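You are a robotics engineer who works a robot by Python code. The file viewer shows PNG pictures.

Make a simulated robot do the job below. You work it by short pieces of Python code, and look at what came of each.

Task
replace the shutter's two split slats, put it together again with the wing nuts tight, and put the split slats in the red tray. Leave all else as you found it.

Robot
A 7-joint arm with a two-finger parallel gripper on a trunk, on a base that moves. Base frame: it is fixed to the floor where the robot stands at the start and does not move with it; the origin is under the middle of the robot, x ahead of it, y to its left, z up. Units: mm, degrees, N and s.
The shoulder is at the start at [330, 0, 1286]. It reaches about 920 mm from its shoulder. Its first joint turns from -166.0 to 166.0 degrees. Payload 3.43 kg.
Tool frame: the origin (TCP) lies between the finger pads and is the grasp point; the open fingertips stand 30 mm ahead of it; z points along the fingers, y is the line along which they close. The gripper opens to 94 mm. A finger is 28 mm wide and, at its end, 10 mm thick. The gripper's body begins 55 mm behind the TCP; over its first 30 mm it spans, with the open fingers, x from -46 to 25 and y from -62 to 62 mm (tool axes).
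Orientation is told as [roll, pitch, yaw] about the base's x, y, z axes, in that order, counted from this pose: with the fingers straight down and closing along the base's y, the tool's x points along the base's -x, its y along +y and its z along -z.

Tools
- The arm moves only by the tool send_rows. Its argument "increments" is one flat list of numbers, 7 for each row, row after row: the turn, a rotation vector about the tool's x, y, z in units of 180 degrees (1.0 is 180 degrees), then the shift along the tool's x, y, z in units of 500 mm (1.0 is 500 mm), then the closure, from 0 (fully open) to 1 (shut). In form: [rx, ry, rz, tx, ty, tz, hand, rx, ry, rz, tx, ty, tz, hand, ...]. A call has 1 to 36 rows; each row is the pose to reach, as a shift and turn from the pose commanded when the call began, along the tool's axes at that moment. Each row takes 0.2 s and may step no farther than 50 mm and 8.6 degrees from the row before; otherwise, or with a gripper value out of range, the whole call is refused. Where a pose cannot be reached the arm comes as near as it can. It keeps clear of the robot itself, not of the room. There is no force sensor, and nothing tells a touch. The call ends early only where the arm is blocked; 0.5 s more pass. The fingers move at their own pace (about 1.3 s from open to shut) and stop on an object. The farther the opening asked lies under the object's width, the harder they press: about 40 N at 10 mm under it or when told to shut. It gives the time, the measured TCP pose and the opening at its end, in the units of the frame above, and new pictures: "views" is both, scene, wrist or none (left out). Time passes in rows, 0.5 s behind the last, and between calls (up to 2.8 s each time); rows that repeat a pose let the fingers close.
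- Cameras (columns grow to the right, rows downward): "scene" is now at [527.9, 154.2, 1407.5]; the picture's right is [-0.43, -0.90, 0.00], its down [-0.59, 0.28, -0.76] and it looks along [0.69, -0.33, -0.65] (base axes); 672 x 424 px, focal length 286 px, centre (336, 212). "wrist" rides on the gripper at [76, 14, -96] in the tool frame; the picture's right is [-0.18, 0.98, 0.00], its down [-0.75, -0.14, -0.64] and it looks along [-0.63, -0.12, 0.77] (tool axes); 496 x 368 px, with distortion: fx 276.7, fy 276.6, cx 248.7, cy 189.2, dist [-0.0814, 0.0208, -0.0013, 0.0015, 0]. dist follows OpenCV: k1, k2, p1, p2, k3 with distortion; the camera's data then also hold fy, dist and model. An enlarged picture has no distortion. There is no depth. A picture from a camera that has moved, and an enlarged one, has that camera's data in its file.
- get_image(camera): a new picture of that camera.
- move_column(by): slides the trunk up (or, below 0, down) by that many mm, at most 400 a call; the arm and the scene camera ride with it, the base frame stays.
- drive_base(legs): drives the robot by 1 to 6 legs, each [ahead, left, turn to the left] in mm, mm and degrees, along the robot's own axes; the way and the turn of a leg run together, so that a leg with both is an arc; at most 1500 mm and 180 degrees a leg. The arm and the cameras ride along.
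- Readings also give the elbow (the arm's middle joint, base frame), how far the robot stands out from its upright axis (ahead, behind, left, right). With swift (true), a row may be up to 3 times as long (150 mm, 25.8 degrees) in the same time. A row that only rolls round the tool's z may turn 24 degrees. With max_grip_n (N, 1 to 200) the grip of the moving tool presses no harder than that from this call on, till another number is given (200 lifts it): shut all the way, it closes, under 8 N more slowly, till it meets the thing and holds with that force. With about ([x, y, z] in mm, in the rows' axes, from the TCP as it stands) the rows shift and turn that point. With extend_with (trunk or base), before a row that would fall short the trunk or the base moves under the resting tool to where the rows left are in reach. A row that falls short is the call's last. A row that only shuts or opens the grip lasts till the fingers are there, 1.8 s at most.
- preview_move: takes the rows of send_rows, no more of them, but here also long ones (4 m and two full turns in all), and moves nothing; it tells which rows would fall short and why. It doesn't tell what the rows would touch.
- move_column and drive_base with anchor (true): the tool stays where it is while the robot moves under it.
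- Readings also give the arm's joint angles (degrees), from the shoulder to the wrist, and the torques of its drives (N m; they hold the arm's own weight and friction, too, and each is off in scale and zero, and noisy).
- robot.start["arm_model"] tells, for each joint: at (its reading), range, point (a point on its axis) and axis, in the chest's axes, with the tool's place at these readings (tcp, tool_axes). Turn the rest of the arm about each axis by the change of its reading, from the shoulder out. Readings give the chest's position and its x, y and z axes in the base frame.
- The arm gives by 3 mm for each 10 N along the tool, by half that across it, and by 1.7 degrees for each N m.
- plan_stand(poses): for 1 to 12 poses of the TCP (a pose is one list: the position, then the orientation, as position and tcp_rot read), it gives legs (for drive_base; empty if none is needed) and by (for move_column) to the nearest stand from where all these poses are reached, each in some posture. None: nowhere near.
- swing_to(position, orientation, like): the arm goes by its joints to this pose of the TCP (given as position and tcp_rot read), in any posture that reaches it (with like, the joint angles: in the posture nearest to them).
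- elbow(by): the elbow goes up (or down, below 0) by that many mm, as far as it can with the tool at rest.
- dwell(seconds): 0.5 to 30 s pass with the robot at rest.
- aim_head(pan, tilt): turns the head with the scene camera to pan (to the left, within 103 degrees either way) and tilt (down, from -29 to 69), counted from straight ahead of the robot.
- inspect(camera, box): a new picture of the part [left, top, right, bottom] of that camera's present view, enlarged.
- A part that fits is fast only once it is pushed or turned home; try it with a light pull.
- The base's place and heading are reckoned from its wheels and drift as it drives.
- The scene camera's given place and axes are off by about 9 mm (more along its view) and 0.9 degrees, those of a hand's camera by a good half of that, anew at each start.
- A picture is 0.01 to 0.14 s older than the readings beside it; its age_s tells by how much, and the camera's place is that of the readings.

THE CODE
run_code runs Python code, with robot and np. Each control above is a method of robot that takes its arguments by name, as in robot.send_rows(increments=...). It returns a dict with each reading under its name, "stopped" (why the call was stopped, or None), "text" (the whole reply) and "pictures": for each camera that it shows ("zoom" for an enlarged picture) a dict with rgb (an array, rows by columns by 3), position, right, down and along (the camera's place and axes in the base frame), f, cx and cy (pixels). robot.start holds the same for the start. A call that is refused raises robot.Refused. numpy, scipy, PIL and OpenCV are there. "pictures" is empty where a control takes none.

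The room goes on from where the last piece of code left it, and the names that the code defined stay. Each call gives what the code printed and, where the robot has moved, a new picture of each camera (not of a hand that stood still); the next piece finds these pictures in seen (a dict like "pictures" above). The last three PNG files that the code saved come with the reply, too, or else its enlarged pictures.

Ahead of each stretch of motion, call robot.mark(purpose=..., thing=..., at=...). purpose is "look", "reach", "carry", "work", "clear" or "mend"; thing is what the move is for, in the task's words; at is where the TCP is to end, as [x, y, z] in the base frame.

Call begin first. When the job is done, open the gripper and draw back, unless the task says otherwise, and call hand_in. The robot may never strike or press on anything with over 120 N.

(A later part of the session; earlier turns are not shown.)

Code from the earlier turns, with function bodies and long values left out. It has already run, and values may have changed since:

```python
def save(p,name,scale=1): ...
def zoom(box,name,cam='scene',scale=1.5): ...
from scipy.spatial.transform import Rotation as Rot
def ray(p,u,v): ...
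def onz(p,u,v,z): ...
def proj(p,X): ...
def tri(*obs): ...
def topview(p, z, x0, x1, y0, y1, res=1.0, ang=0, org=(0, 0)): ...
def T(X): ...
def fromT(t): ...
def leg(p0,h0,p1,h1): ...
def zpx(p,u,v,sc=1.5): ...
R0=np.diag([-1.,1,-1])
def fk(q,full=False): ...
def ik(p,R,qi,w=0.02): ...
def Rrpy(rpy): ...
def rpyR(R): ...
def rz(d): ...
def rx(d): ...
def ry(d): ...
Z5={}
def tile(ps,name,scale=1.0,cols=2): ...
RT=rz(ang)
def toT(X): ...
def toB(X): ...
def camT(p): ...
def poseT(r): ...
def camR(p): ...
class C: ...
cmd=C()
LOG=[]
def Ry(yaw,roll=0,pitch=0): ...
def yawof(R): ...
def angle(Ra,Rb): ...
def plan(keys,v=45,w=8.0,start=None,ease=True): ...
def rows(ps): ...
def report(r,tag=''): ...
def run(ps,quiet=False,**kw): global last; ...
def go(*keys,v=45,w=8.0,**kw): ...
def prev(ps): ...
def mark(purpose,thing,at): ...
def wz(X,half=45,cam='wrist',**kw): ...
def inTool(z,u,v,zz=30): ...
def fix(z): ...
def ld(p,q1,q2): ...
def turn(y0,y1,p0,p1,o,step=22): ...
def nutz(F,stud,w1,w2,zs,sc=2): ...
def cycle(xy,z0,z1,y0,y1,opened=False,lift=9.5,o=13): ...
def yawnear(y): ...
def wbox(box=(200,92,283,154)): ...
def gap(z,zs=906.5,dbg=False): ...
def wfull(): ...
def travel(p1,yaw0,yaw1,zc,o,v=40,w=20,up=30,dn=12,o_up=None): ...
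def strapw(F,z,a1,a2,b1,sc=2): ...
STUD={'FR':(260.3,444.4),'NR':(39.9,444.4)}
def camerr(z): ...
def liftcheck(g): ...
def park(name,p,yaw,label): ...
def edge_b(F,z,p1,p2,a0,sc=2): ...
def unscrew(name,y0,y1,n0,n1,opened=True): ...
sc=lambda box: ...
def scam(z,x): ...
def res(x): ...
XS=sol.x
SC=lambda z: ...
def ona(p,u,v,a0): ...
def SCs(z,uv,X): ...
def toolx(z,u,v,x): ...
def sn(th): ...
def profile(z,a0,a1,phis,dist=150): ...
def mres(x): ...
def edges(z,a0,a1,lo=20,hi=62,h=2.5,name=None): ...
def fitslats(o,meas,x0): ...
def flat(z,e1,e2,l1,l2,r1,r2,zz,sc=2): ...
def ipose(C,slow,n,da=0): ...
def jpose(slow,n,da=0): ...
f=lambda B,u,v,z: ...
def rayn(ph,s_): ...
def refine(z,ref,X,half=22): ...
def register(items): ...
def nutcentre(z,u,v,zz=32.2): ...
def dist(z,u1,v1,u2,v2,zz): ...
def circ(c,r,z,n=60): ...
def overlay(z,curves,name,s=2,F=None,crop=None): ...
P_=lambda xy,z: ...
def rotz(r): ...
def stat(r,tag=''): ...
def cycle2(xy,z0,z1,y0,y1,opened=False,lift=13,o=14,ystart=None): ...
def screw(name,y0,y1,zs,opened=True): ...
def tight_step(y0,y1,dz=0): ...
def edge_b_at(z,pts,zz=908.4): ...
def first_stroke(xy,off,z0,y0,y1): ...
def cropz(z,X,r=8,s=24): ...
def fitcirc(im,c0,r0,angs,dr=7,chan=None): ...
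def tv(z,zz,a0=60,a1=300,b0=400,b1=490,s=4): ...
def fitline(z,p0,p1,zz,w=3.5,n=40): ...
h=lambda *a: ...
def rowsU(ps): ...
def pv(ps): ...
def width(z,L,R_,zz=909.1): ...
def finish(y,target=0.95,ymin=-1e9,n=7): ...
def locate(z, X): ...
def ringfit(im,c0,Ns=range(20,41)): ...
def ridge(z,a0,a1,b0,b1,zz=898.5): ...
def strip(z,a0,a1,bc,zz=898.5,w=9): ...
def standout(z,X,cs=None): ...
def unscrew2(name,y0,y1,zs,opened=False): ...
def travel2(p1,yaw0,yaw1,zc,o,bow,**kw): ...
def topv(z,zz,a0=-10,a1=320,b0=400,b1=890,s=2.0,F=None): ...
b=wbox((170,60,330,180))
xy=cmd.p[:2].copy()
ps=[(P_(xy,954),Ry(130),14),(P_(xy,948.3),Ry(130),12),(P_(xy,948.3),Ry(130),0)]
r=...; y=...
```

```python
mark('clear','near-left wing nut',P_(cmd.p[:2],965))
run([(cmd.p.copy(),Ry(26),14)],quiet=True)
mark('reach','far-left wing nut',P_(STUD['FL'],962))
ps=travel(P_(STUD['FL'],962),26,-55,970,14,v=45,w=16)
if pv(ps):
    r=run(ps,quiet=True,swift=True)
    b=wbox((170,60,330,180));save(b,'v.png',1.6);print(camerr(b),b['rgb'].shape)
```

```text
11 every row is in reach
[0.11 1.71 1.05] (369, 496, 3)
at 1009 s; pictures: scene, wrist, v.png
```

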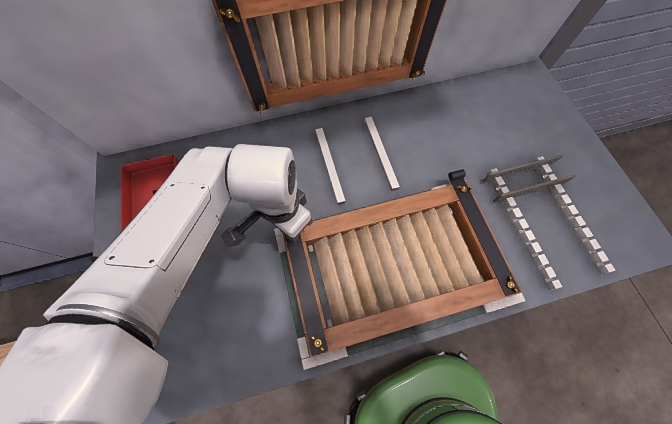

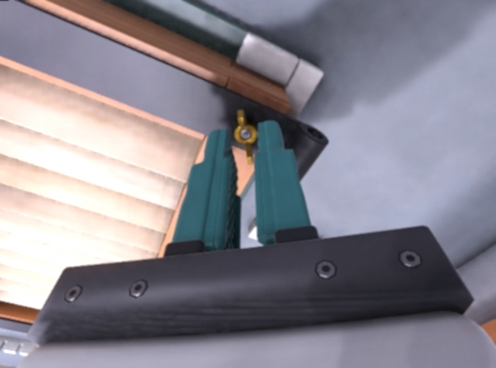

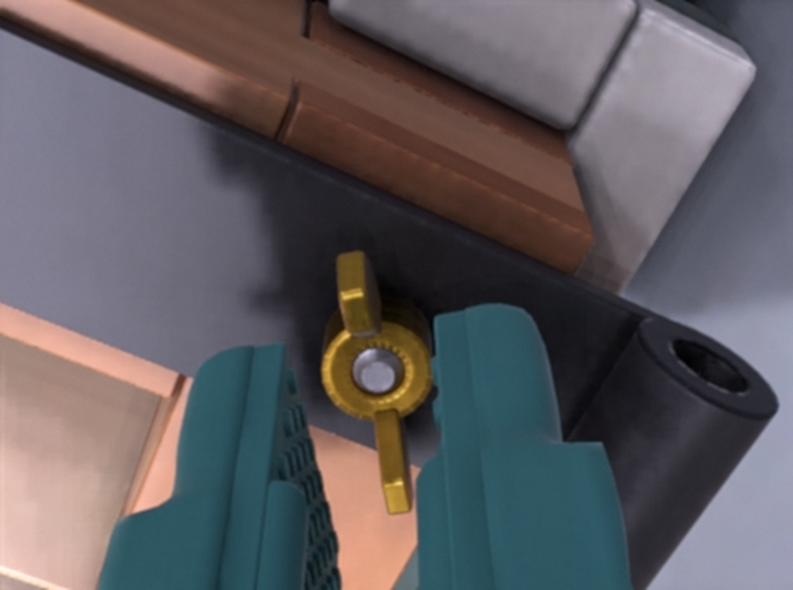

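```python
e=inTool(b,378/1.6,376/1.6,45);print(e)
xy=cmd.p[:2].copy()
if np.linalg.norm(e[:2])<1.8:
    mark('reach','far-left wing nut',P_(xy,949.2))
    r=run([(P_(xy,954),Ry(-55),14),(P_(xy,949.2),Ry(-55),12),(P_(xy,949.2),Ry(-55),0)],quiet=True);print(r['opening'],r['joint torques'][6])
    if 1.5<r['opening']<3.2:
        mark('work','far-left wing nut',P_(xy,948.8))
        r=tight_step(-55,-125,-0.3);y=-125
        for y1 in (-143,-155,-165):
            if r['joint torques'][6]>1.02 or r['opening']>3.0: break
            r=tight_step(y,y1,-0.05);y=y1
        g,ez=stat(r);save(g,'v.png',1.6)
```

```text
[-0.4  -0.77 45.  ]
2.1 0.35
yaw -125 open 2.1 rz 0.8 tq 0.77 t 1011.8
yaw -143 open 2.4 rz 1.1 tq 1.06 t 1012.8
 open 2.4 ez 2.4 rz 1.1 [-72, 84, 123, 98, -78, -58, 121] tq 1.06 t 1012.8
at 1013 s; pictures: scene, wrist, v.png
```

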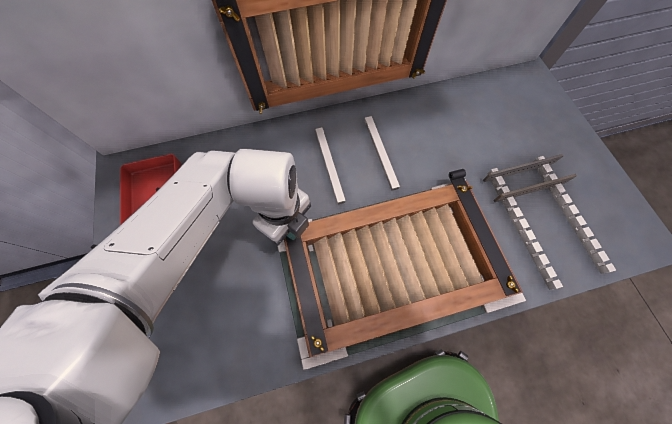

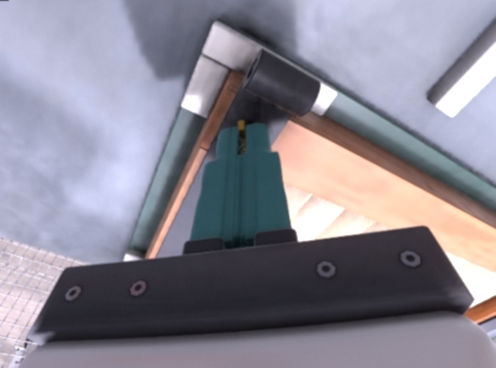

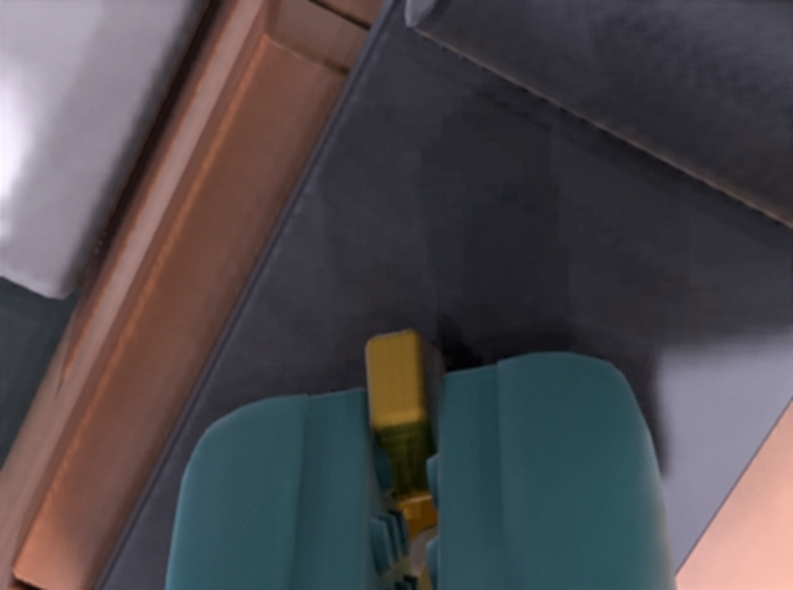

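```python
r=tight_step(-143,-153,-0.05)
A=sc((440,130,620,245));B=sc((100,145,220,270));tile([A,B],'v.png',1.2)
print(A['rgb'].shape,B['rgb'].shape)
print([k for k in Z5], XS)
```

```text
yaw -153 open 2.4 rz 1.3 tq 1.1 t 1013.6
(424, 672, 3) (424, 672, 3)
['FL', 'NL', 'FR', 'NR', 'mid', 'comb', 'slats', 'bars', 'tray', 'wFR', 'wsl', 'wcomb', 'wfinL', 'wfinR', 'wbars'] [-5.26 -0.51 19.79 -0.   -0.    0.  ]
at 1014 s; pictures: scene, wrist, v.png
```

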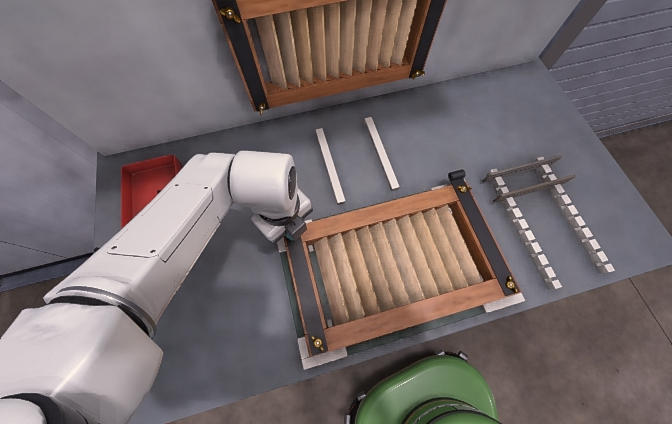

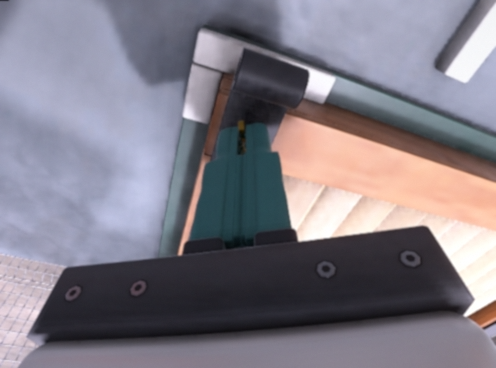

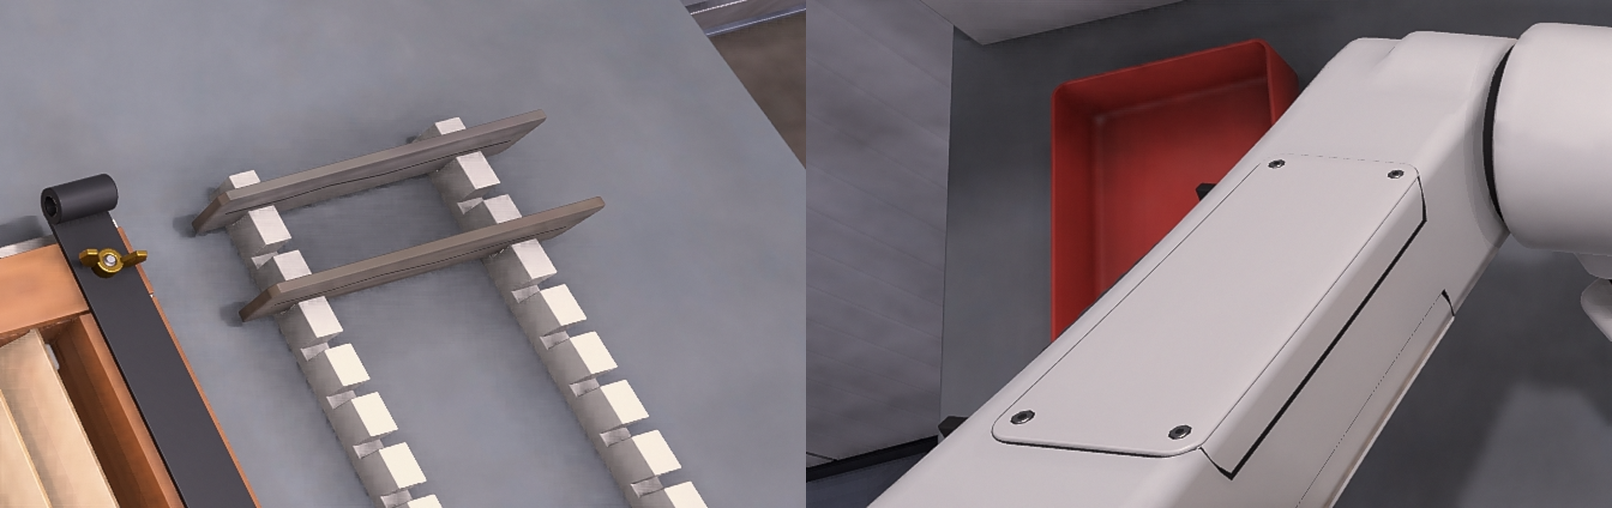

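```python
save(Z5['tray'],'v.png',2);print(Z5['tray']['rgb'].shape,Z5['tray']['position'],A['position'])
```

```text
(424, 672, 3) [1300.8  133.4 1481.5] [  66.21  799.93 1480.6 ]
at 1014 s; pictures: v.png
```

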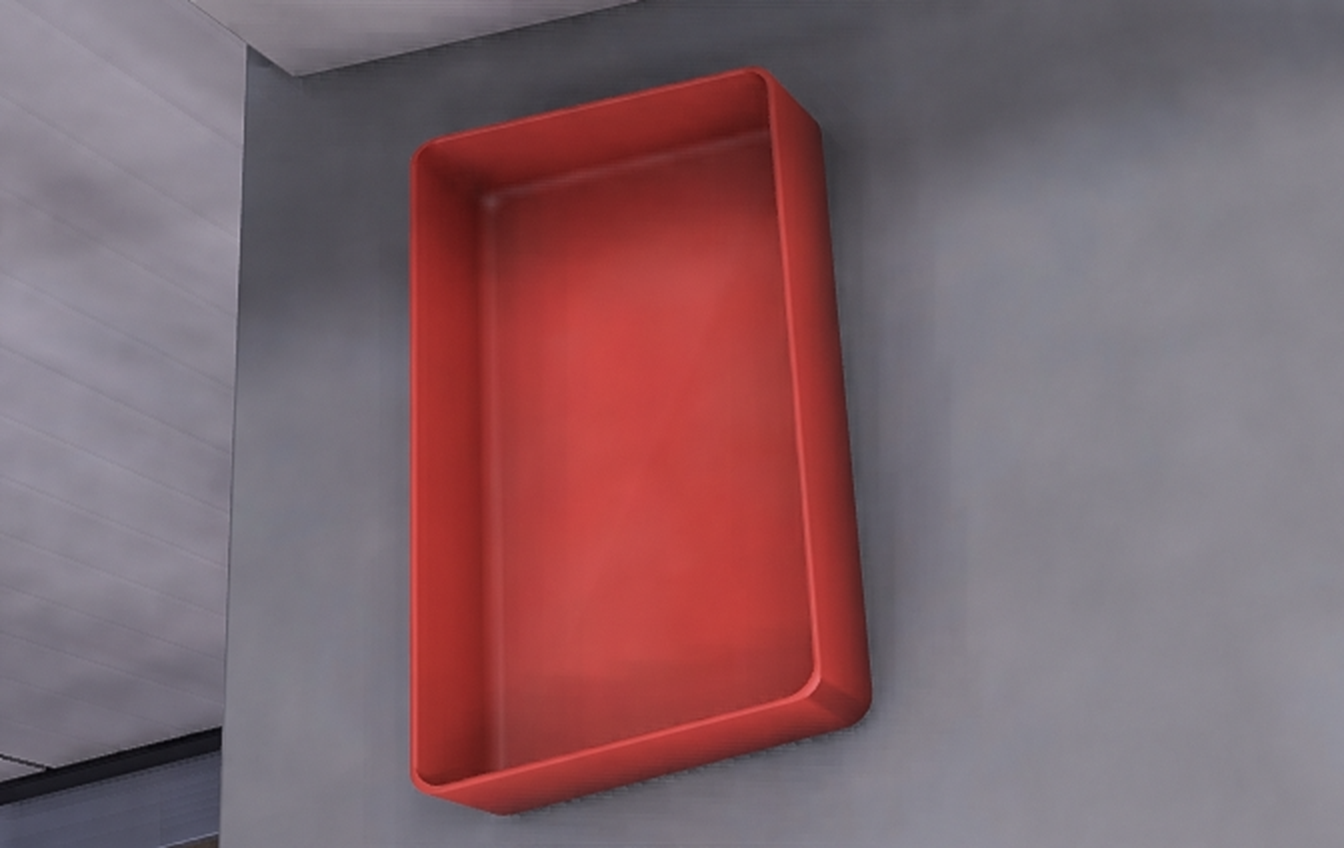

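```python
T=SC(camT(Z5['tray']));print(T['position'])
bot={'nearR':(876,722),'nearL':(490,820),'farR':(820,120)}
for k,(u,v) in bot.items(): print(k,onz(T,u/2,v/2,850))
rim={'nearR':(823,697),'nearL':(412,800),'farR':(768,63),'farL':(412,147)}
for z in (885,890,895,900):
    print(z,[np.round(onz(T,u/2,v/2,z)[:2]).tolist() for k,(u,v) in rim.items()])
print('inner floor farL',onz(T,487/2,200/2,853))
print('table edge',onz(T,247/2,47/2,850),onz(T,222/2,800/2,850),onz(T,297/2,76/2,850),onz(T,640/2,2/2,850))
print(toT(last['chest position']),last['trunk travel left (down, up)'], robot.start['arm_model'])
```

```text
[  61.15  799.52 1502.29]
nearR [ 306.27 1083.19  850.  ]
nearL [ 307.15 1211.12  850.  ]
farR [ 553.3  1083.01  850.  ]
885 [[306.0, 1084.0], [307.0, 1213.0], [557.0, 1084.0], [555.0, 1212.0]]
890 [[304.0, 1082.0], [305.0, 1210.0], [553.0, 1082.0], [551.0, 1209.0]]
895 [[302.0, 1079.0], [303.0, 1206.0], [549.0, 1080.0], [547.0, 1205.0]]
900 [[300.0, 1077.0], [301.0, 1203.0], [545.0, 1078.0], [543.0, 1202.0]]
inner floor farL [ 549.46 1206.05  853.  ]
table edge [ 647.81 1297.77  850.  ] [ 338.48 1298.09  850.  ] [ 628.62 1278.57  850.  ] [ 627.66 1147.73  850.  ]
[ -72.42  607.37 1399.1 ] [-593.0, 17.0] {'at': [-3.27, 95.04, 82.1, 108.8, -97.35, -95.82, -106.27], 'range': [[-164.0, 164.0], [-66.0, 124.0], [-147.0, 147.0], [2.0, 147.0], [-164.0, 164.0], [-115.0, 115.0], [-172.0, 172.0]], 'point': [[-0.3, 0.0, 100.3], [-0.3, 0.0, 0.3], [110.4, 6.4, 10.1], [370.4, -16.0, 38.1], [376.9, -126.5, 53.5], [252.5, -322.1, 76.2], [252.5, -322.1, 6.2]], 'axis': [[0.0002, 0.0, -1.0], [0.057, -0.9984, 0.0], [0.9945, 0.0568, 0.088], [0.0949, -0.1323, -0.9867], [-0.2786, -0.9551, 0.1013], [-0.96, 0.28, -0.0002], [0.0002, 0.0, -1.0]], 'slides': [False, False, False, False, False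, False, False], 'tcp': [252.6, -322.1, -128.8], 'tool_axes': [[-1.0, -0.0001, -0.0002], [-0.0001, 1.0, 0.0], [0.0002, 0.0, -1.0]]}
at 1014 s; pictures: none, as the robot has not moved
```

```python
def poseB(p,R):
    e=Rot.from_matrix(RT@R@R0.T).as_euler('xyz',degrees=True);return [float(x) for x in np.r_[toB(p),e]]
print(poseB(cmd.p,cmd.R),last['position'],last['tcp_rot'])
def trayPose(bb,th,grip=12,a=431,zf=853.0):
    R=Ry(0,th);d=R[:,2];return np.array([a,bb,zf+2.9*np.sin(np.radians(th))])-d*(39-grip+30),R
T1=trayPose(1198,45);T2=trayPose(1154,35);print(T1[0],T2[0])
poses=[poseB(*T1),poseB(*T2),poseB(T1[0]+[0,-20,70],T1[1]),poseB((228.5,257,913),Ry(-90)),poseB((285.5,257,913),Ry(-90))]
print(robot.plan_stand(poses=poses)['text'])
for nm,(p,R) in (('T1',T1),('T2',T2)):
    w=p-R[:,2]*205
    print(nm,[ (dz,round(np.linalg.norm(w-(toT(last['chest position'])+[0,0,dz])))) for dz in (0,-60,-120,-170,-220)])
```

```text
[1449.6964582851122, 0.8649464749870504, 948.8000000000002, 0.0, 0.0, 154.20000000000002] [1448.3, 2.2, 950.8] [0.1, 0.1, 155.5]
[ 431.   1157.69  895.36] [ 431.   1121.31  901.36]
legs: [[75.0, 75.0, 0.0]]
by: -200.0
T1 [(0, 739), (-60, 712), (-120, 689), (-170, 673), (-220, 661)]
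T2 [(0, 721), (-60, 695), (-120, 674), (-170, 660), (-220, 650)]
at 1014 s; pictures: scene, wrist
```

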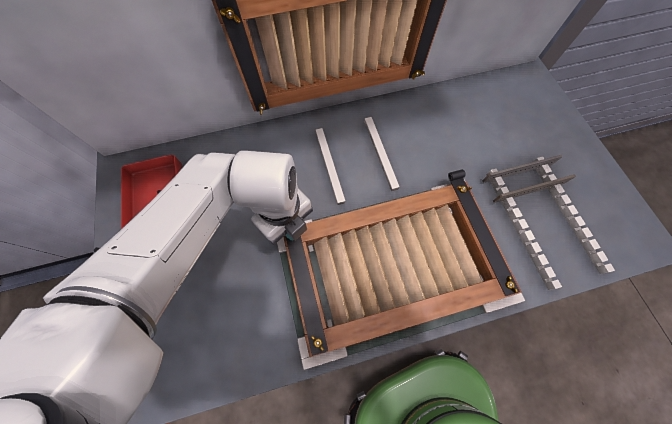

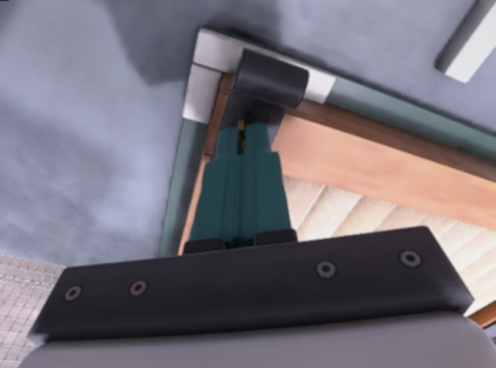

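```python
AM=robot.start['arm_model'];q0=np.array(AM['at']);PT=np.array(AM['point']);AX=np.array(AM['axis']);RG=np.array(AM['range'])
def FK(q):
    R=np.eye(3);t=np.zeros(3);pts=[]
    for i in range(7):
        Ri=Rot.from_rotvec(AX[i]/np.linalg.norm(AX[i])*np.radians(q[i]-q0[i])).as_matrix()
        pts.append(R@PT[i]+t)
        t=t+R@(PT[i]-Ri@PT[i]);R=R@Ri
    return R@np.array(AM['tcp'])+t,R@np.array(AM['tool_axes']).T,np.array(pts)
CH=np.array(last['chest position']);CA=np.array(last['chest axes']).T
def FKT(q,dz=0):
    p,R,pts=FK(q);f=lambda x:toT(CH+[0,0,dz]+CA@x);return f(p),RT.T@CA@R,np.array([f(x) for x in pts])
p,R,pts=FKT(last['joint angles']);print(p,cmd.p,angle(R,cmd.R),np.round(pts))
print([ (j,round(np.linalg.norm(FK([0,90,90,j,0,0,0])[2][5]-FK([0,90,90,j,0,0,0])[2][1]))) for j in (2,10,20,30,40,50,60)])
from scipy.optimize import least_squares
def IK(p,R,qs,dz):
    def f(q):
        a,B,_=FKT(q,dz);return np.r_[a-p,np.degrees(Rot.from_matrix(B@R.T).as_rotvec())*5,(q-qs)*0.01]
    s=least_squares(f,np.clip(qs,RG[:,0]+1,RG[:,1]-1),bounds=(RG[:,0],RG[:,1]));return s.x,np.linalg.norm(s.fun[:6])
for dz in (-120,-170,-220):
    for nm,(p,R) in (('T1',T1),('T2',T2)):
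        q,e=IK(p,R,np.array([-80,85,110,40,-70,-60,0.]),dz);print(dz,nm,np.round(q),round(e,1),np.round(FKT(q,dz)[2][3]))
for nm,pp in (('T1',poses[:1]),('T2',poses[1:2]),('comb',poses[3:])): print(nm,robot.plan_stand(poses=pp)['text'].replace('\n',' '))
```

```text
[260.8  839.29 952.65] [262.1 838.3 948.8] 1.3697912275763189 [[ -73.  607. 1499.]
 [ -73.  607. 1399.]
 [ -57.  717. 1386.]
 [  12.  965. 1335.]
 [ 105.  968. 1274.]
 [ 260.  840. 1158.]
 [ 261.  840. 1088.]]
[(2, 704), (10, 707), (20, 706), (30, 699), (40, 687), (50, 670), (60, 647)]
-120 T1 [-44.  79. 115.  26. -59. -55.   5.] 0.0 [ 169.  877. 1191.]
-120 T2 [-49.  81. 111.  35. -65. -61.   8.] 0.0 [ 150.  898. 1208.]
-170 T1 [-49.  85. 115.  36. -59. -61.   3.] 0.0 [ 152.  901. 1180.]
-170 T2 [-52.  86. 111.  42. -67. -65.   7.] 0.0 [ 137.  913. 1192.]
-220 T1 [-51.  90. 114.  42. -61. -65.   3.] 0.0 [ 140.  913. 1164.]
-220 T2 [-54.  91. 110.  47. -69. -69.   7.] 0.0 [ 128.  922. 1173.]
T1 legs: [[75.0, 75.0, 0.0]] by: -200.0
T2 legs: [[150.0, 75.0, 0.0]] by: 0.0
comb legs: [] by: 0.0
at 1014 s; pictures: scene, wrist
```

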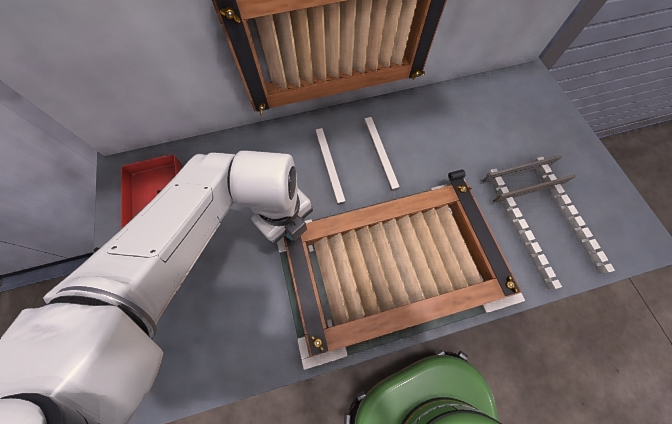

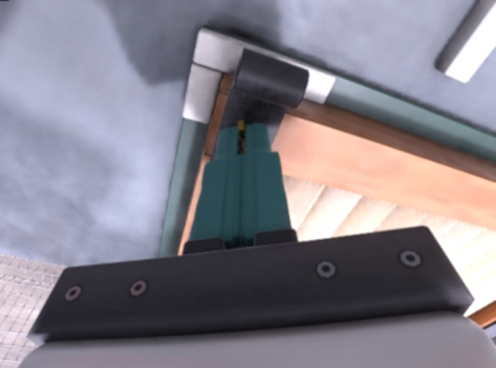

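```python
mark('clear','far-left wing nut',P_(cmd.p[:2],965))
run([(cmd.p.copy(),Ry(-152),14)],quiet=True)
mark('reach','first split slat',(285.5,256,945))
ps=travel((285.5,256,945),-152,-90,978,22,v=65,w=16)
if pv(ps):
    r=run(ps,quiet=True,swift=True)
    b=wbox((150,30,350,180));save(b,'v.png',1.8);print(camerr(b),b['rgb'].shape,r['joint angles'])
```

```text
15 every row is in reach
[-0.7   0.71 -2.9 ] (369, 496, 3) [7.0, 56.0, 86.4, 77.7, -56.1, -86.4, 14.0]
at 1018 s; pictures: scene, wrist, v.png
```

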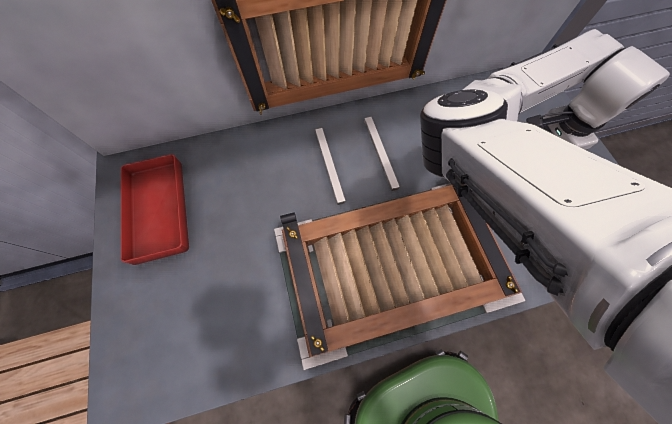

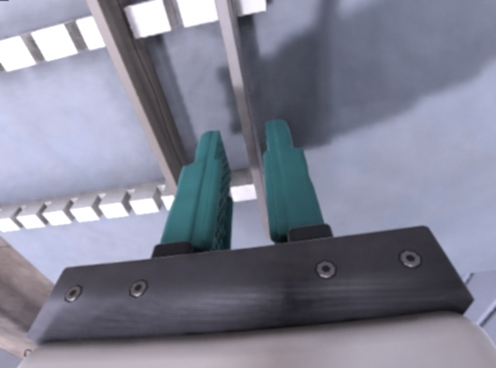

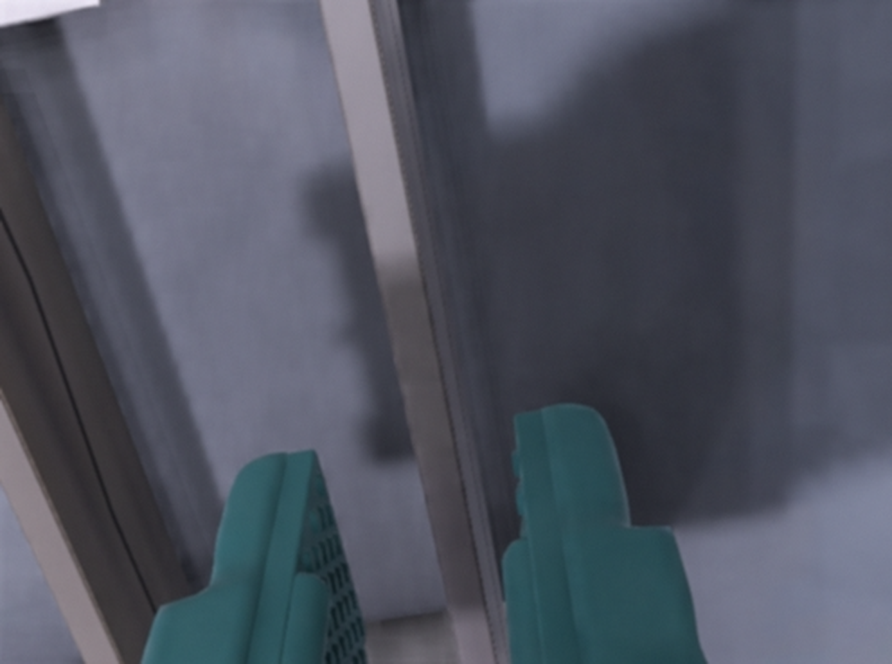

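```python
F=fix(b)
for u,v in ((321,0),(368,0),(411,450),(451,450),(451,600),(484,600)):
    print(np.round(onz(F,u/1.8,v/1.8,897),1),np.round(inTool(b,u/1.8,v/1.8,48),1))
W=wfull();save(W,'v.png',2)
```

```text
[283.8 311.6 897. ] [55.6 -1.7 48. ]
[288.7 310.7 897. ] [54.7  3.2 48. ]
[282.5 258.  897. ] [ 2. -3. 48.]
[287.8 257.  897. ] [ 1.   2.3 48. ]
[283.4 232.7 897. ] [-23.3  -2.1  48. ]
[288.2 231.8 897. ] [-24.2   2.7  48. ]
at 1018 s; pictures: v.png
```

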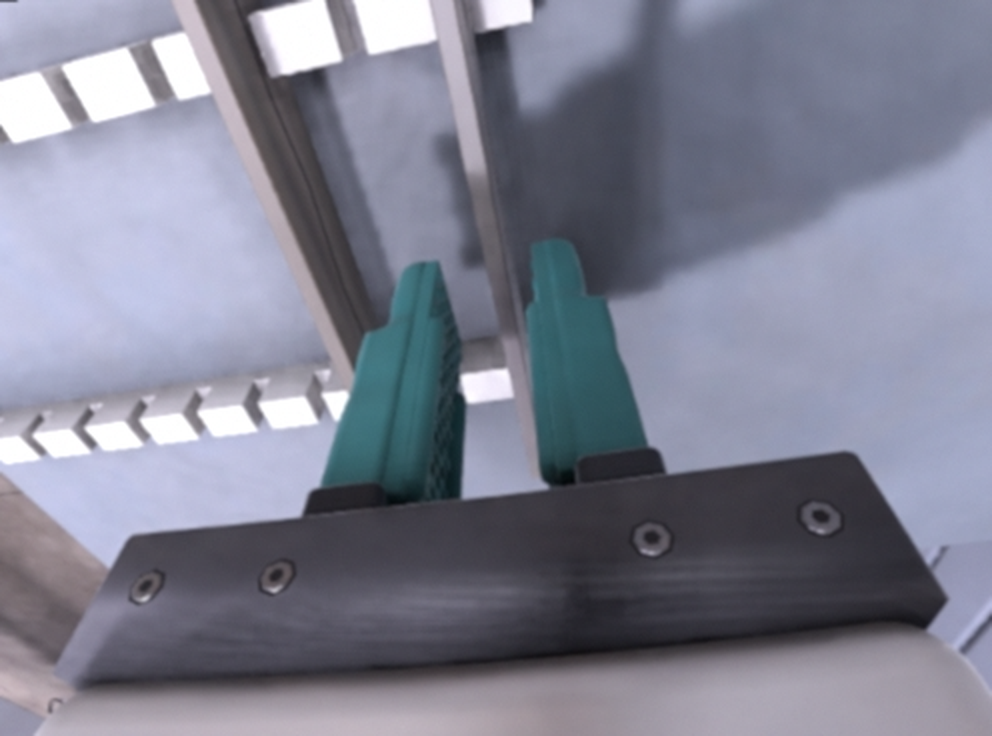

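```python
xy=np.array([285.6,256.])
mark('reach','first split slat',P_(xy,914))
r=run([(P_(xy,934),Ry(-90),20),(P_(xy,920),Ry(-90),18),(P_(xy,914),Ry(-90),16),(P_(xy,914),Ry(-90),0)],quiet=True);print(r['opening'])
G0=wbox((170,40,330,160))
if 2.5<r['opening']<7:
    mark('carry','first split slat',T1[0])
    r=run([(P_(xy,z),Ry(-90),0) for z in (919,932,955,985)],quiet=True);print(r['opening'])
    G1=wbox((170,40,330,160));tile([G0,G1],'v.png',1.4)
```

```text
4.8
4.7
at 1021 s; pictures: scene, wrist, v.png
```

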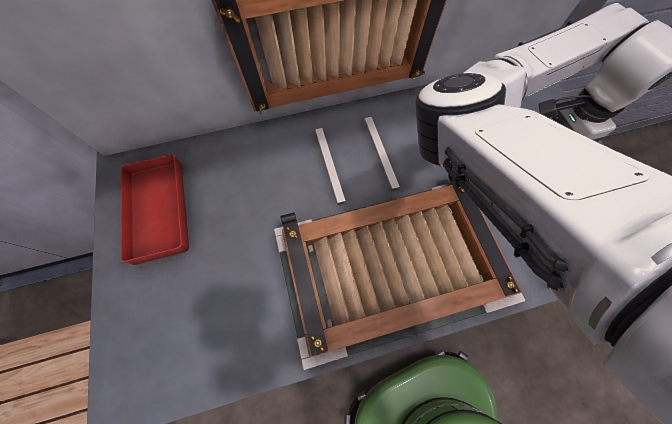

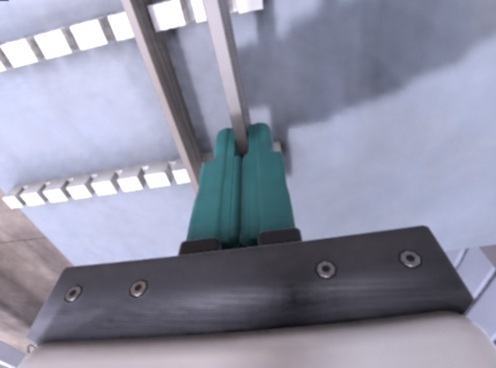

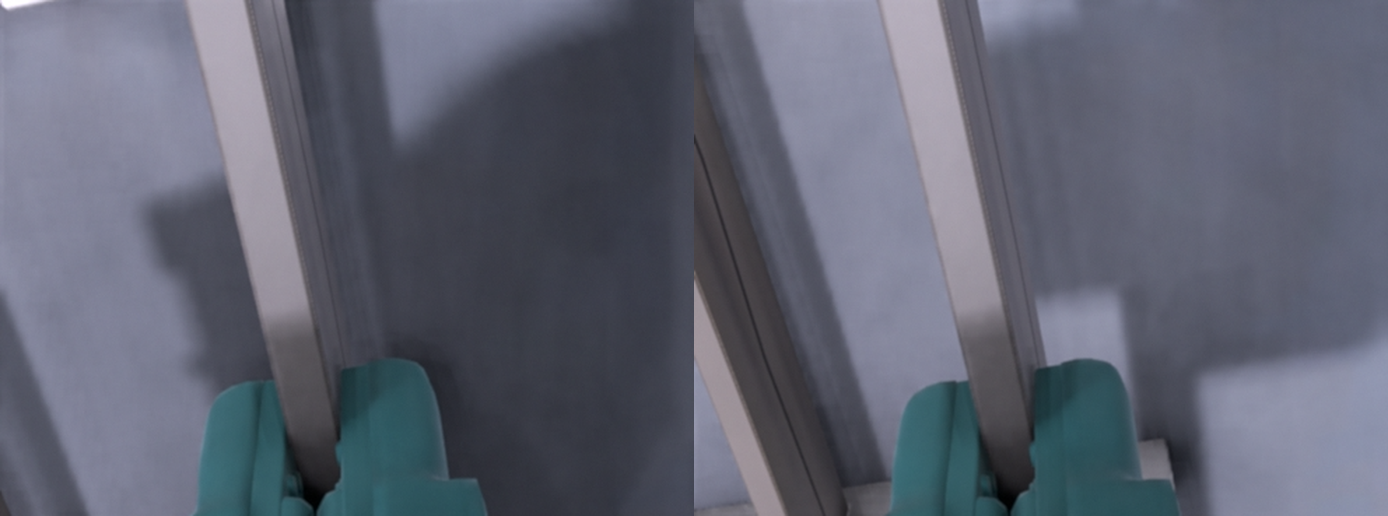

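```python
T1=trayPose(1196,45,grip=12)
top=T1[0]+[0,0,200]
ps=plan([((295,320,1030),Ry(-84,2),0),((350,700,1075),Ry(-45,20),0),(top,T1[1],0)],v=46,w=7)
if pv(ps):
    r=run(ps,quiet=True);print(r['opening'],r['joint angles'],toT(r['position']),cmd.p,toT(r['chest position']),toT(r['elbow']))
    W=wfull();save(W,'v.png',2)
```

```text
22 every row is in reach
4.7 [-55.0, 80.3, 91.3, 45.2, -38.8, -71.8, 7.3] [ 427.83 1156.93 1096.1 ] [ 431.   1155.69 1095.36] [ -72.84  607.81 1398.  ] [ 120.14  920.44 1334.6 ]
at 1026 s; pictures: scene, wrist, v.png
```

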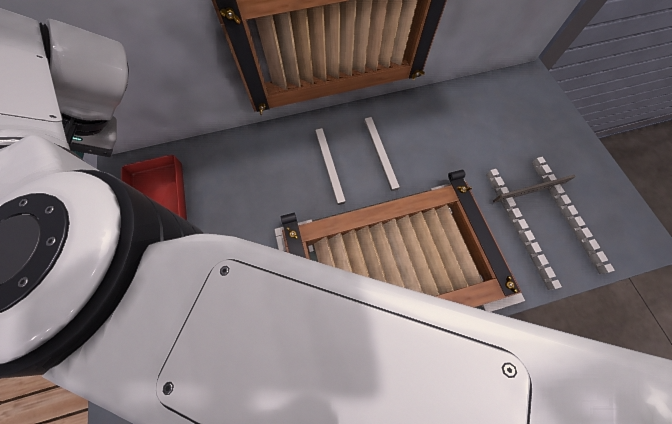

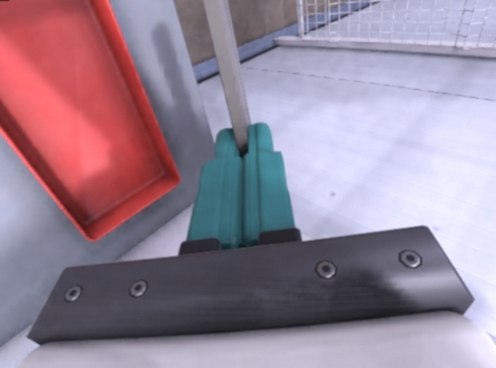

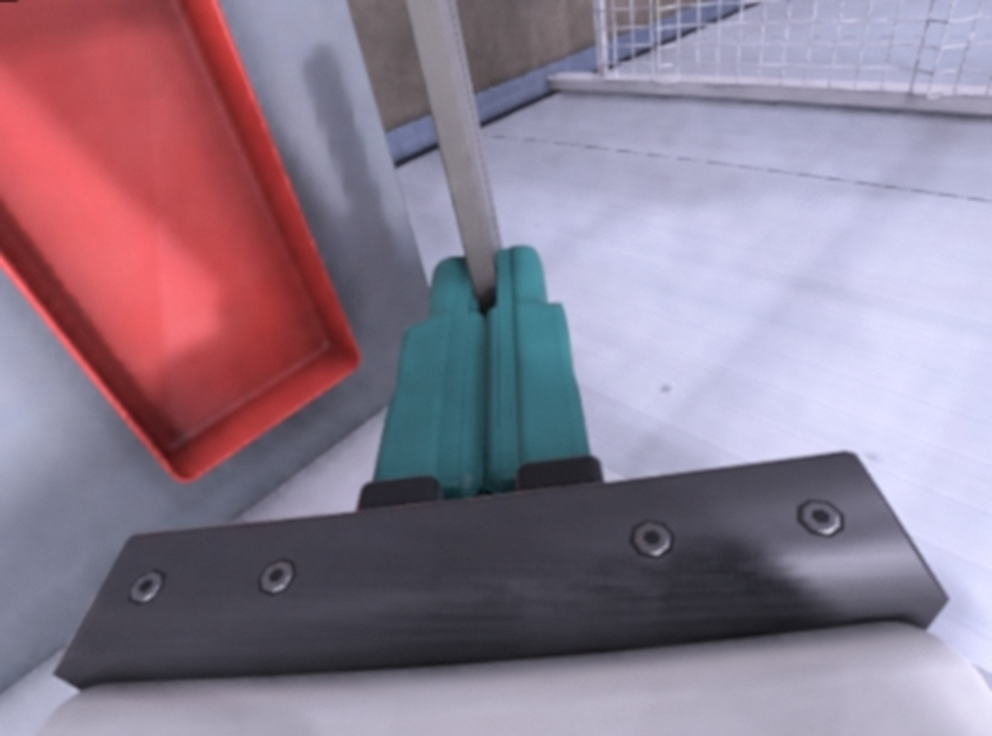

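```python
F=fix(W);W_hi=W
for nm,(u,v) in dict(farR=(183,486),farL=(362,362),rimR=(0,268),rimL=(218,0)).items(): print(nm,np.round(onz(F,u/2,v/2,886),1))
print('floor farL',np.round(onz(F,330/2,346/2,853),1),'floor farR',np.round(onz(F,170/2,452/2,853),1))
```

```text
farR [ 556.7 1080.   886. ]
farL [ 555.8 1206.7  886. ]
rimR [ 416.9 1079.   886. ]
rimL [ 352.4 1210.3  886. ]
floor farL [ 553.1 1202.5  853. ] floor farR [ 554.2 1084.5  853. ]
at 1026 s; pictures: none, as the robot has not moved
```

```python
z0=last['chest position'][2]
r=robot.move_column(by=-165);last=r
print(r['stopped'],toT(r['position']),r['chest position'][2]-z0,r['joint angles'],r['opening'])
if not r['stopped']:
    cmd.p=cmd.p+[0,0,-165]
    W=wfull();save(W,'v.png',2);print(camerr(W))
```

```text
None [ 426.18 1155.42  933.5 ] -164.9000000000001 [-55.1, 80.6, 91.8, 45.6, -39.2, -71.9, 7.0] 4.7
[-4.73  1.57  2.55]
at 1028 s; pictures: scene, wrist, v.png
```

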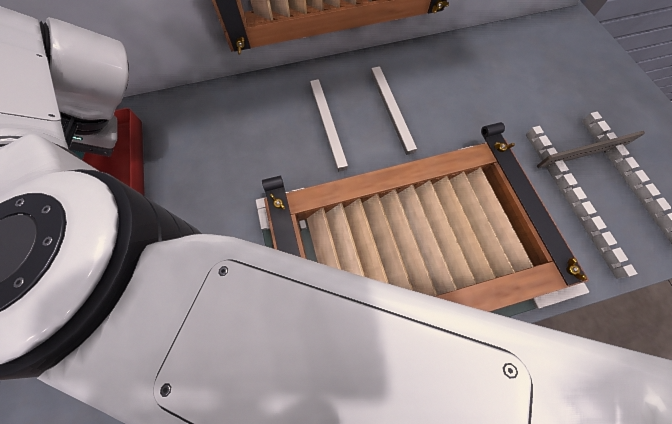

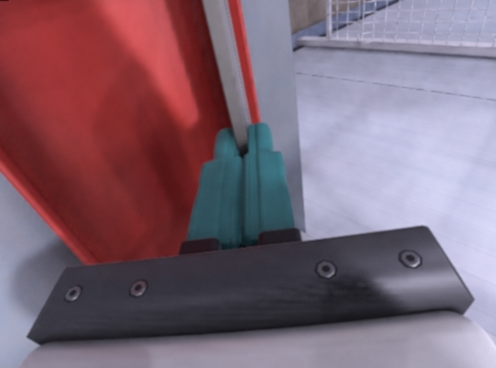

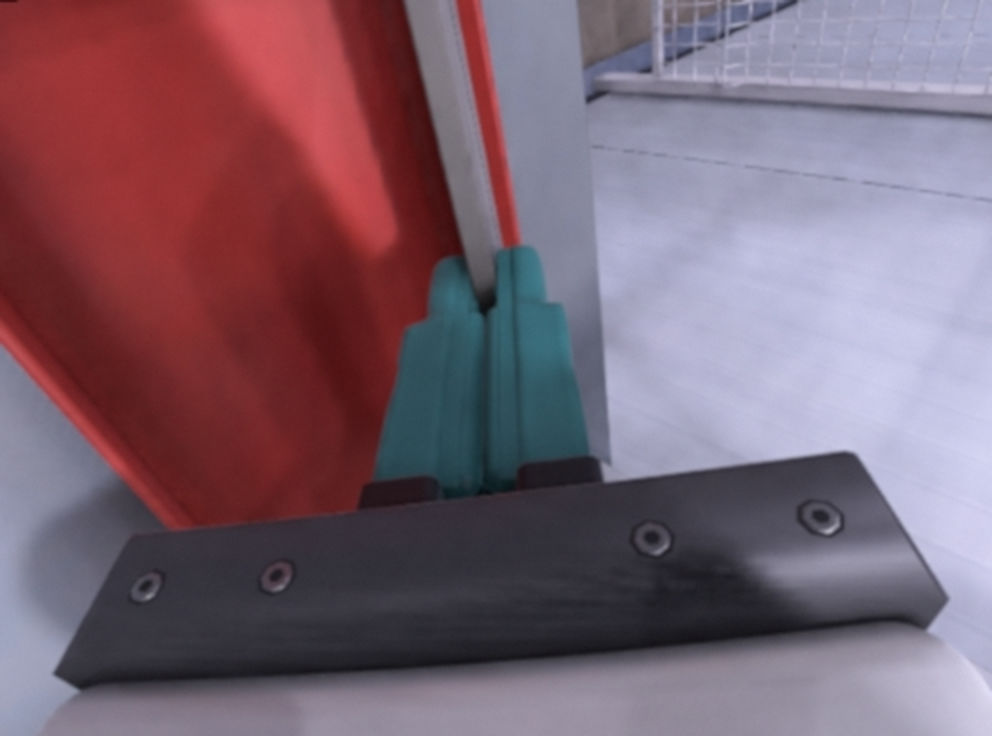

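```python
pe=np.array([433,1151.5,894.0]);R=T1[1]
ps=[(pe+[-1,2,22],R,0),(pe+[0,0,7],R,0),(pe,R,0)]
if pv(ps):
    r=run(ps,quiet=True);print(r['opening'],toT(r['position']),r['joint angles'])
    W=wfull();save(W,'v.png',2);print(camerr(W))
```

```text
3 every row is in reach
4.7 [ 428.96 1151.31  896.  ] [-53.1, 77.3, 91.6, 41.8, -36.9, -69.0, 6.0]
[-3.06  0.31  2.1 ]
at 1029 s; pictures: scene, wrist, v.png
```

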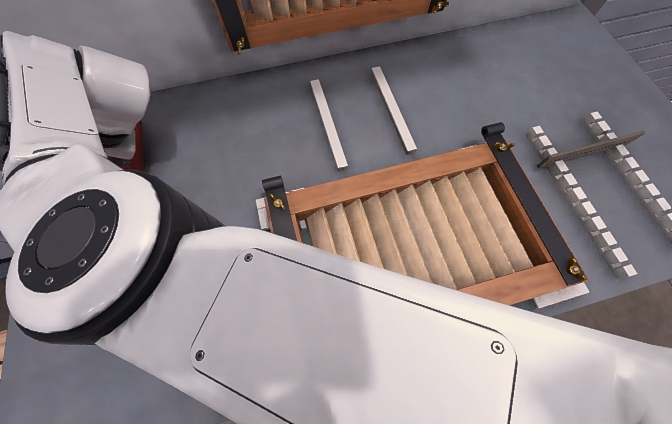

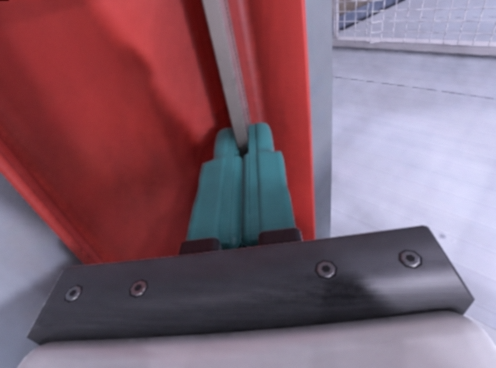

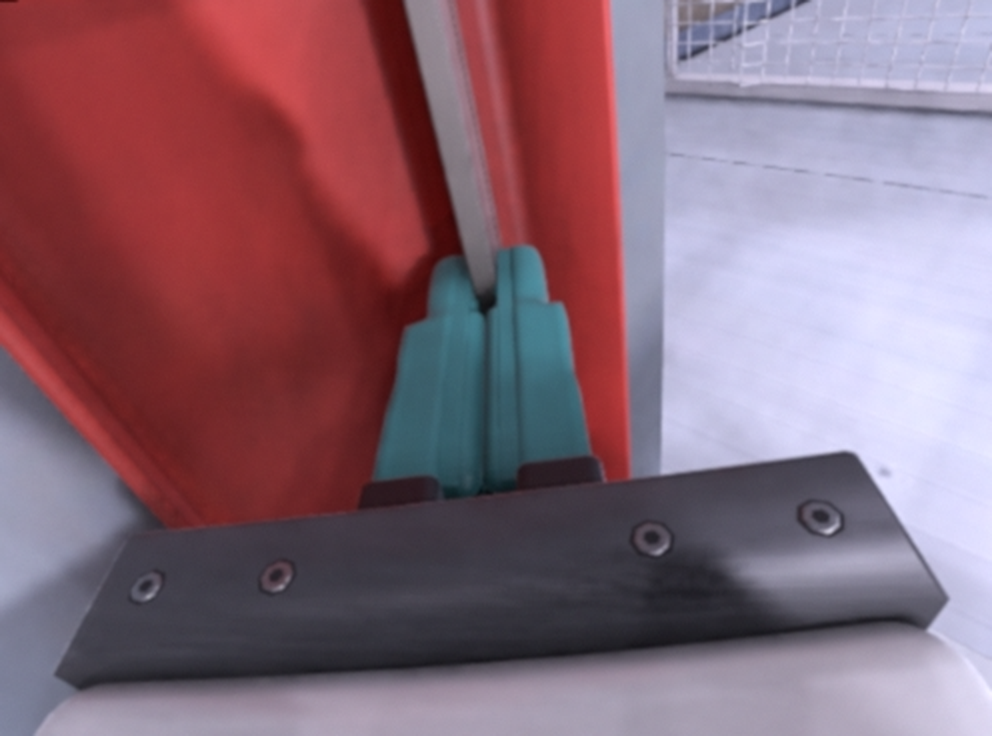

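```python
pe=cmd.p.copy();R=cmd.R
mark('clear','first split slat',pe+[0,-30,70])
ps=[(pe,R,15),(pe+[0,-6,0],R,15),(pe+[0,-13,1],R,15),(pe+[0,-20,12],R,16),(pe+[0,-28,40],R,18)]
r=run(ps,quiet=True);W=wfull();save(W,'v.png',2)
```

```text
at 1031 s; pictures: scene, wrist, v.png
```

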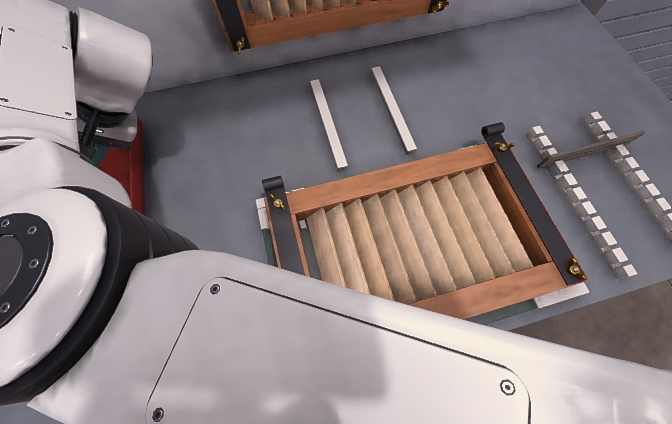

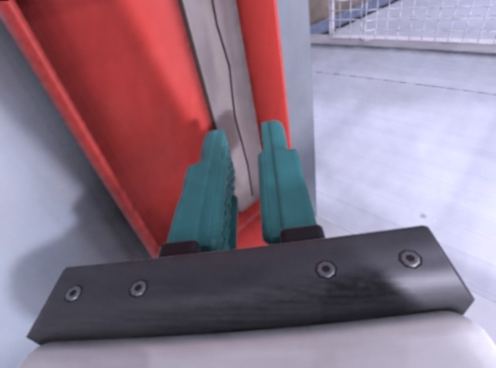

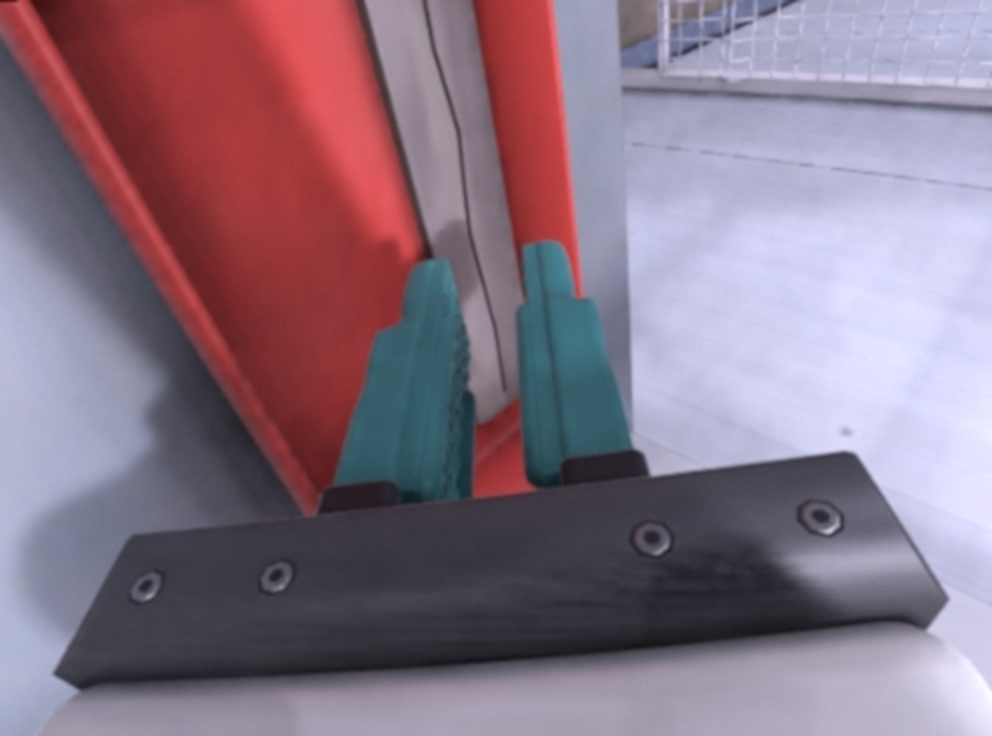

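```python
F=fix(W)
print([np.round(onz(F,u/2,v/2,858.5)).tolist() for u,v in ((366,0),(432,250),(472,0),(515,240),(480,422))])
mark('reach','second split slat',(228.5,256,945))
ps=plan([((415,1060,985),Ry(-6,38),20),((340,700,1005),Ry(-45,16),22),((240,310,992),Ry(-88,1),22),((228.5,258,972),Ry(-90),22,30),((228.5,256,945),Ry(-90),22,22)],v=65,w=10)
if pv(ps):
    r=run(ps,quiet=True,swift=True)
    b=wbox((150,30,350,180));save(b,'v.png',1.8);print(camerr(b),b['rgb'].shape,r['joint angles'],toT(r['elbow']))
```

```text
[[364.0, 1166.0, 858.0], [441.0, 1165.0, 858.0], [372.0, 1205.0, 858.0], [457.0, 1204.0, 858.0], [527.0, 1164.0, 858.0]]
18 every row is in reach
[-2.73  0.35 -2.68] (369, 496, 3) [7.5, 78.5, 91.9, 98.0, -78.2, -89.9, -7.1] [ 295.81  577.45 1156.7 ]
at 1035 s; pictures: scene, wrist, v.png
```

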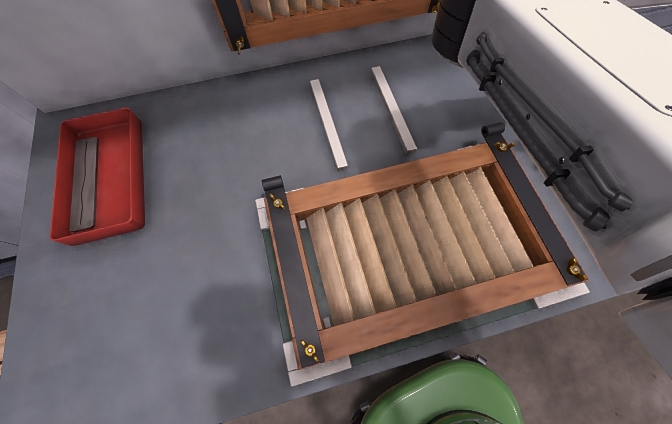

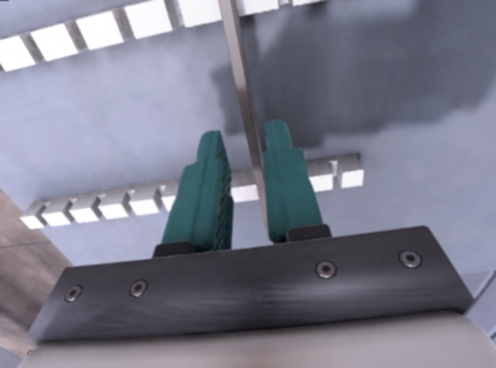

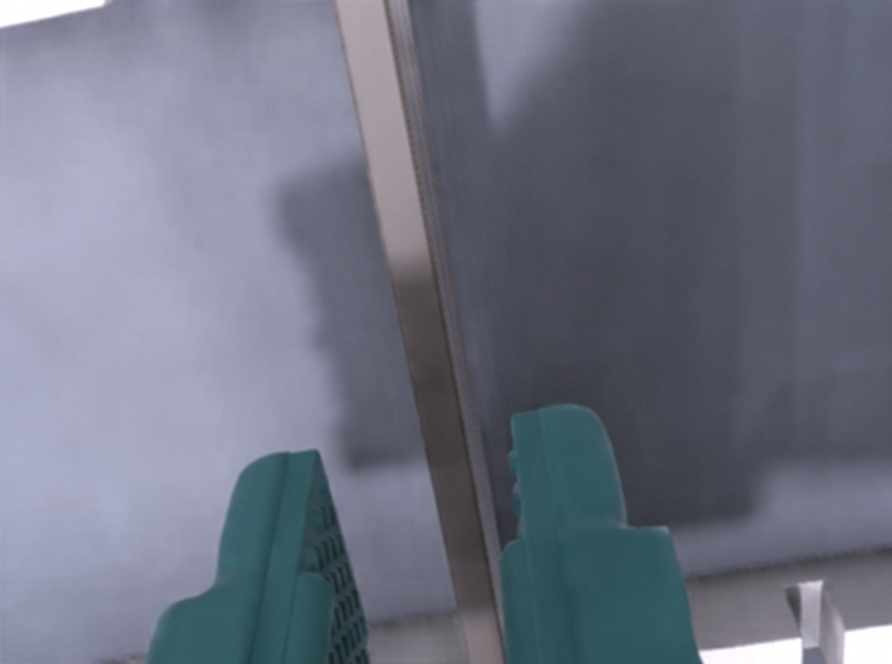

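```python
e=np.mean([inTool(b,u/1.8,v/1.8,48) for u,v in ((425,450),(465,450))],0);print(e)
xy=np.array([228.5+e[1],256.])
mark('reach','second split slat',P_(xy,914))
r=run([(P_(xy,934),Ry(-90),20),(P_(xy,920),Ry(-90),18),(P_(xy,914),Ry(-90),16),(P_(xy,914),Ry(-90),0)],quiet=True);print(r['opening'])
G0=wbox((170,40,330,160))
T2=trayPose(1150,35,grip=12,a=433)
if 2.5<r['opening']<7:
    mark('carry','second split slat',T2[0])
    up=[(P_(xy,z),Ry(-90),0) for z in (919,932,955,985)]
    ps=up+plan([((245,320,1015),Ry(-84,2),0),((340,700,1025),Ry(-45,15),0),((425,1060,1005),Ry(-4,32),0),(T2[0]+[0,-3,75],T2[1],0,35),(T2[0]+[0,0,42],T2[1],0,25)],v=46,w=7,start=up[-1])
    if pv(ps):
        r=run(ps,quiet=True);print(r['opening'],toT(r['position']),cmd.p)
        G1=wbox((170,40,330,160));W=wfull();tile([G0,G1],'g.png',1.2);save(W,'v.png',2)
```

```text
[ 1.1   1.55 48.  ]
4.5
27 every row is in reach
4.5 [ 427.84 1117.25  943.8 ] [ 433.   1117.31  943.36]
at 1043 s; pictures: scene, wrist, g.png, v.png
```

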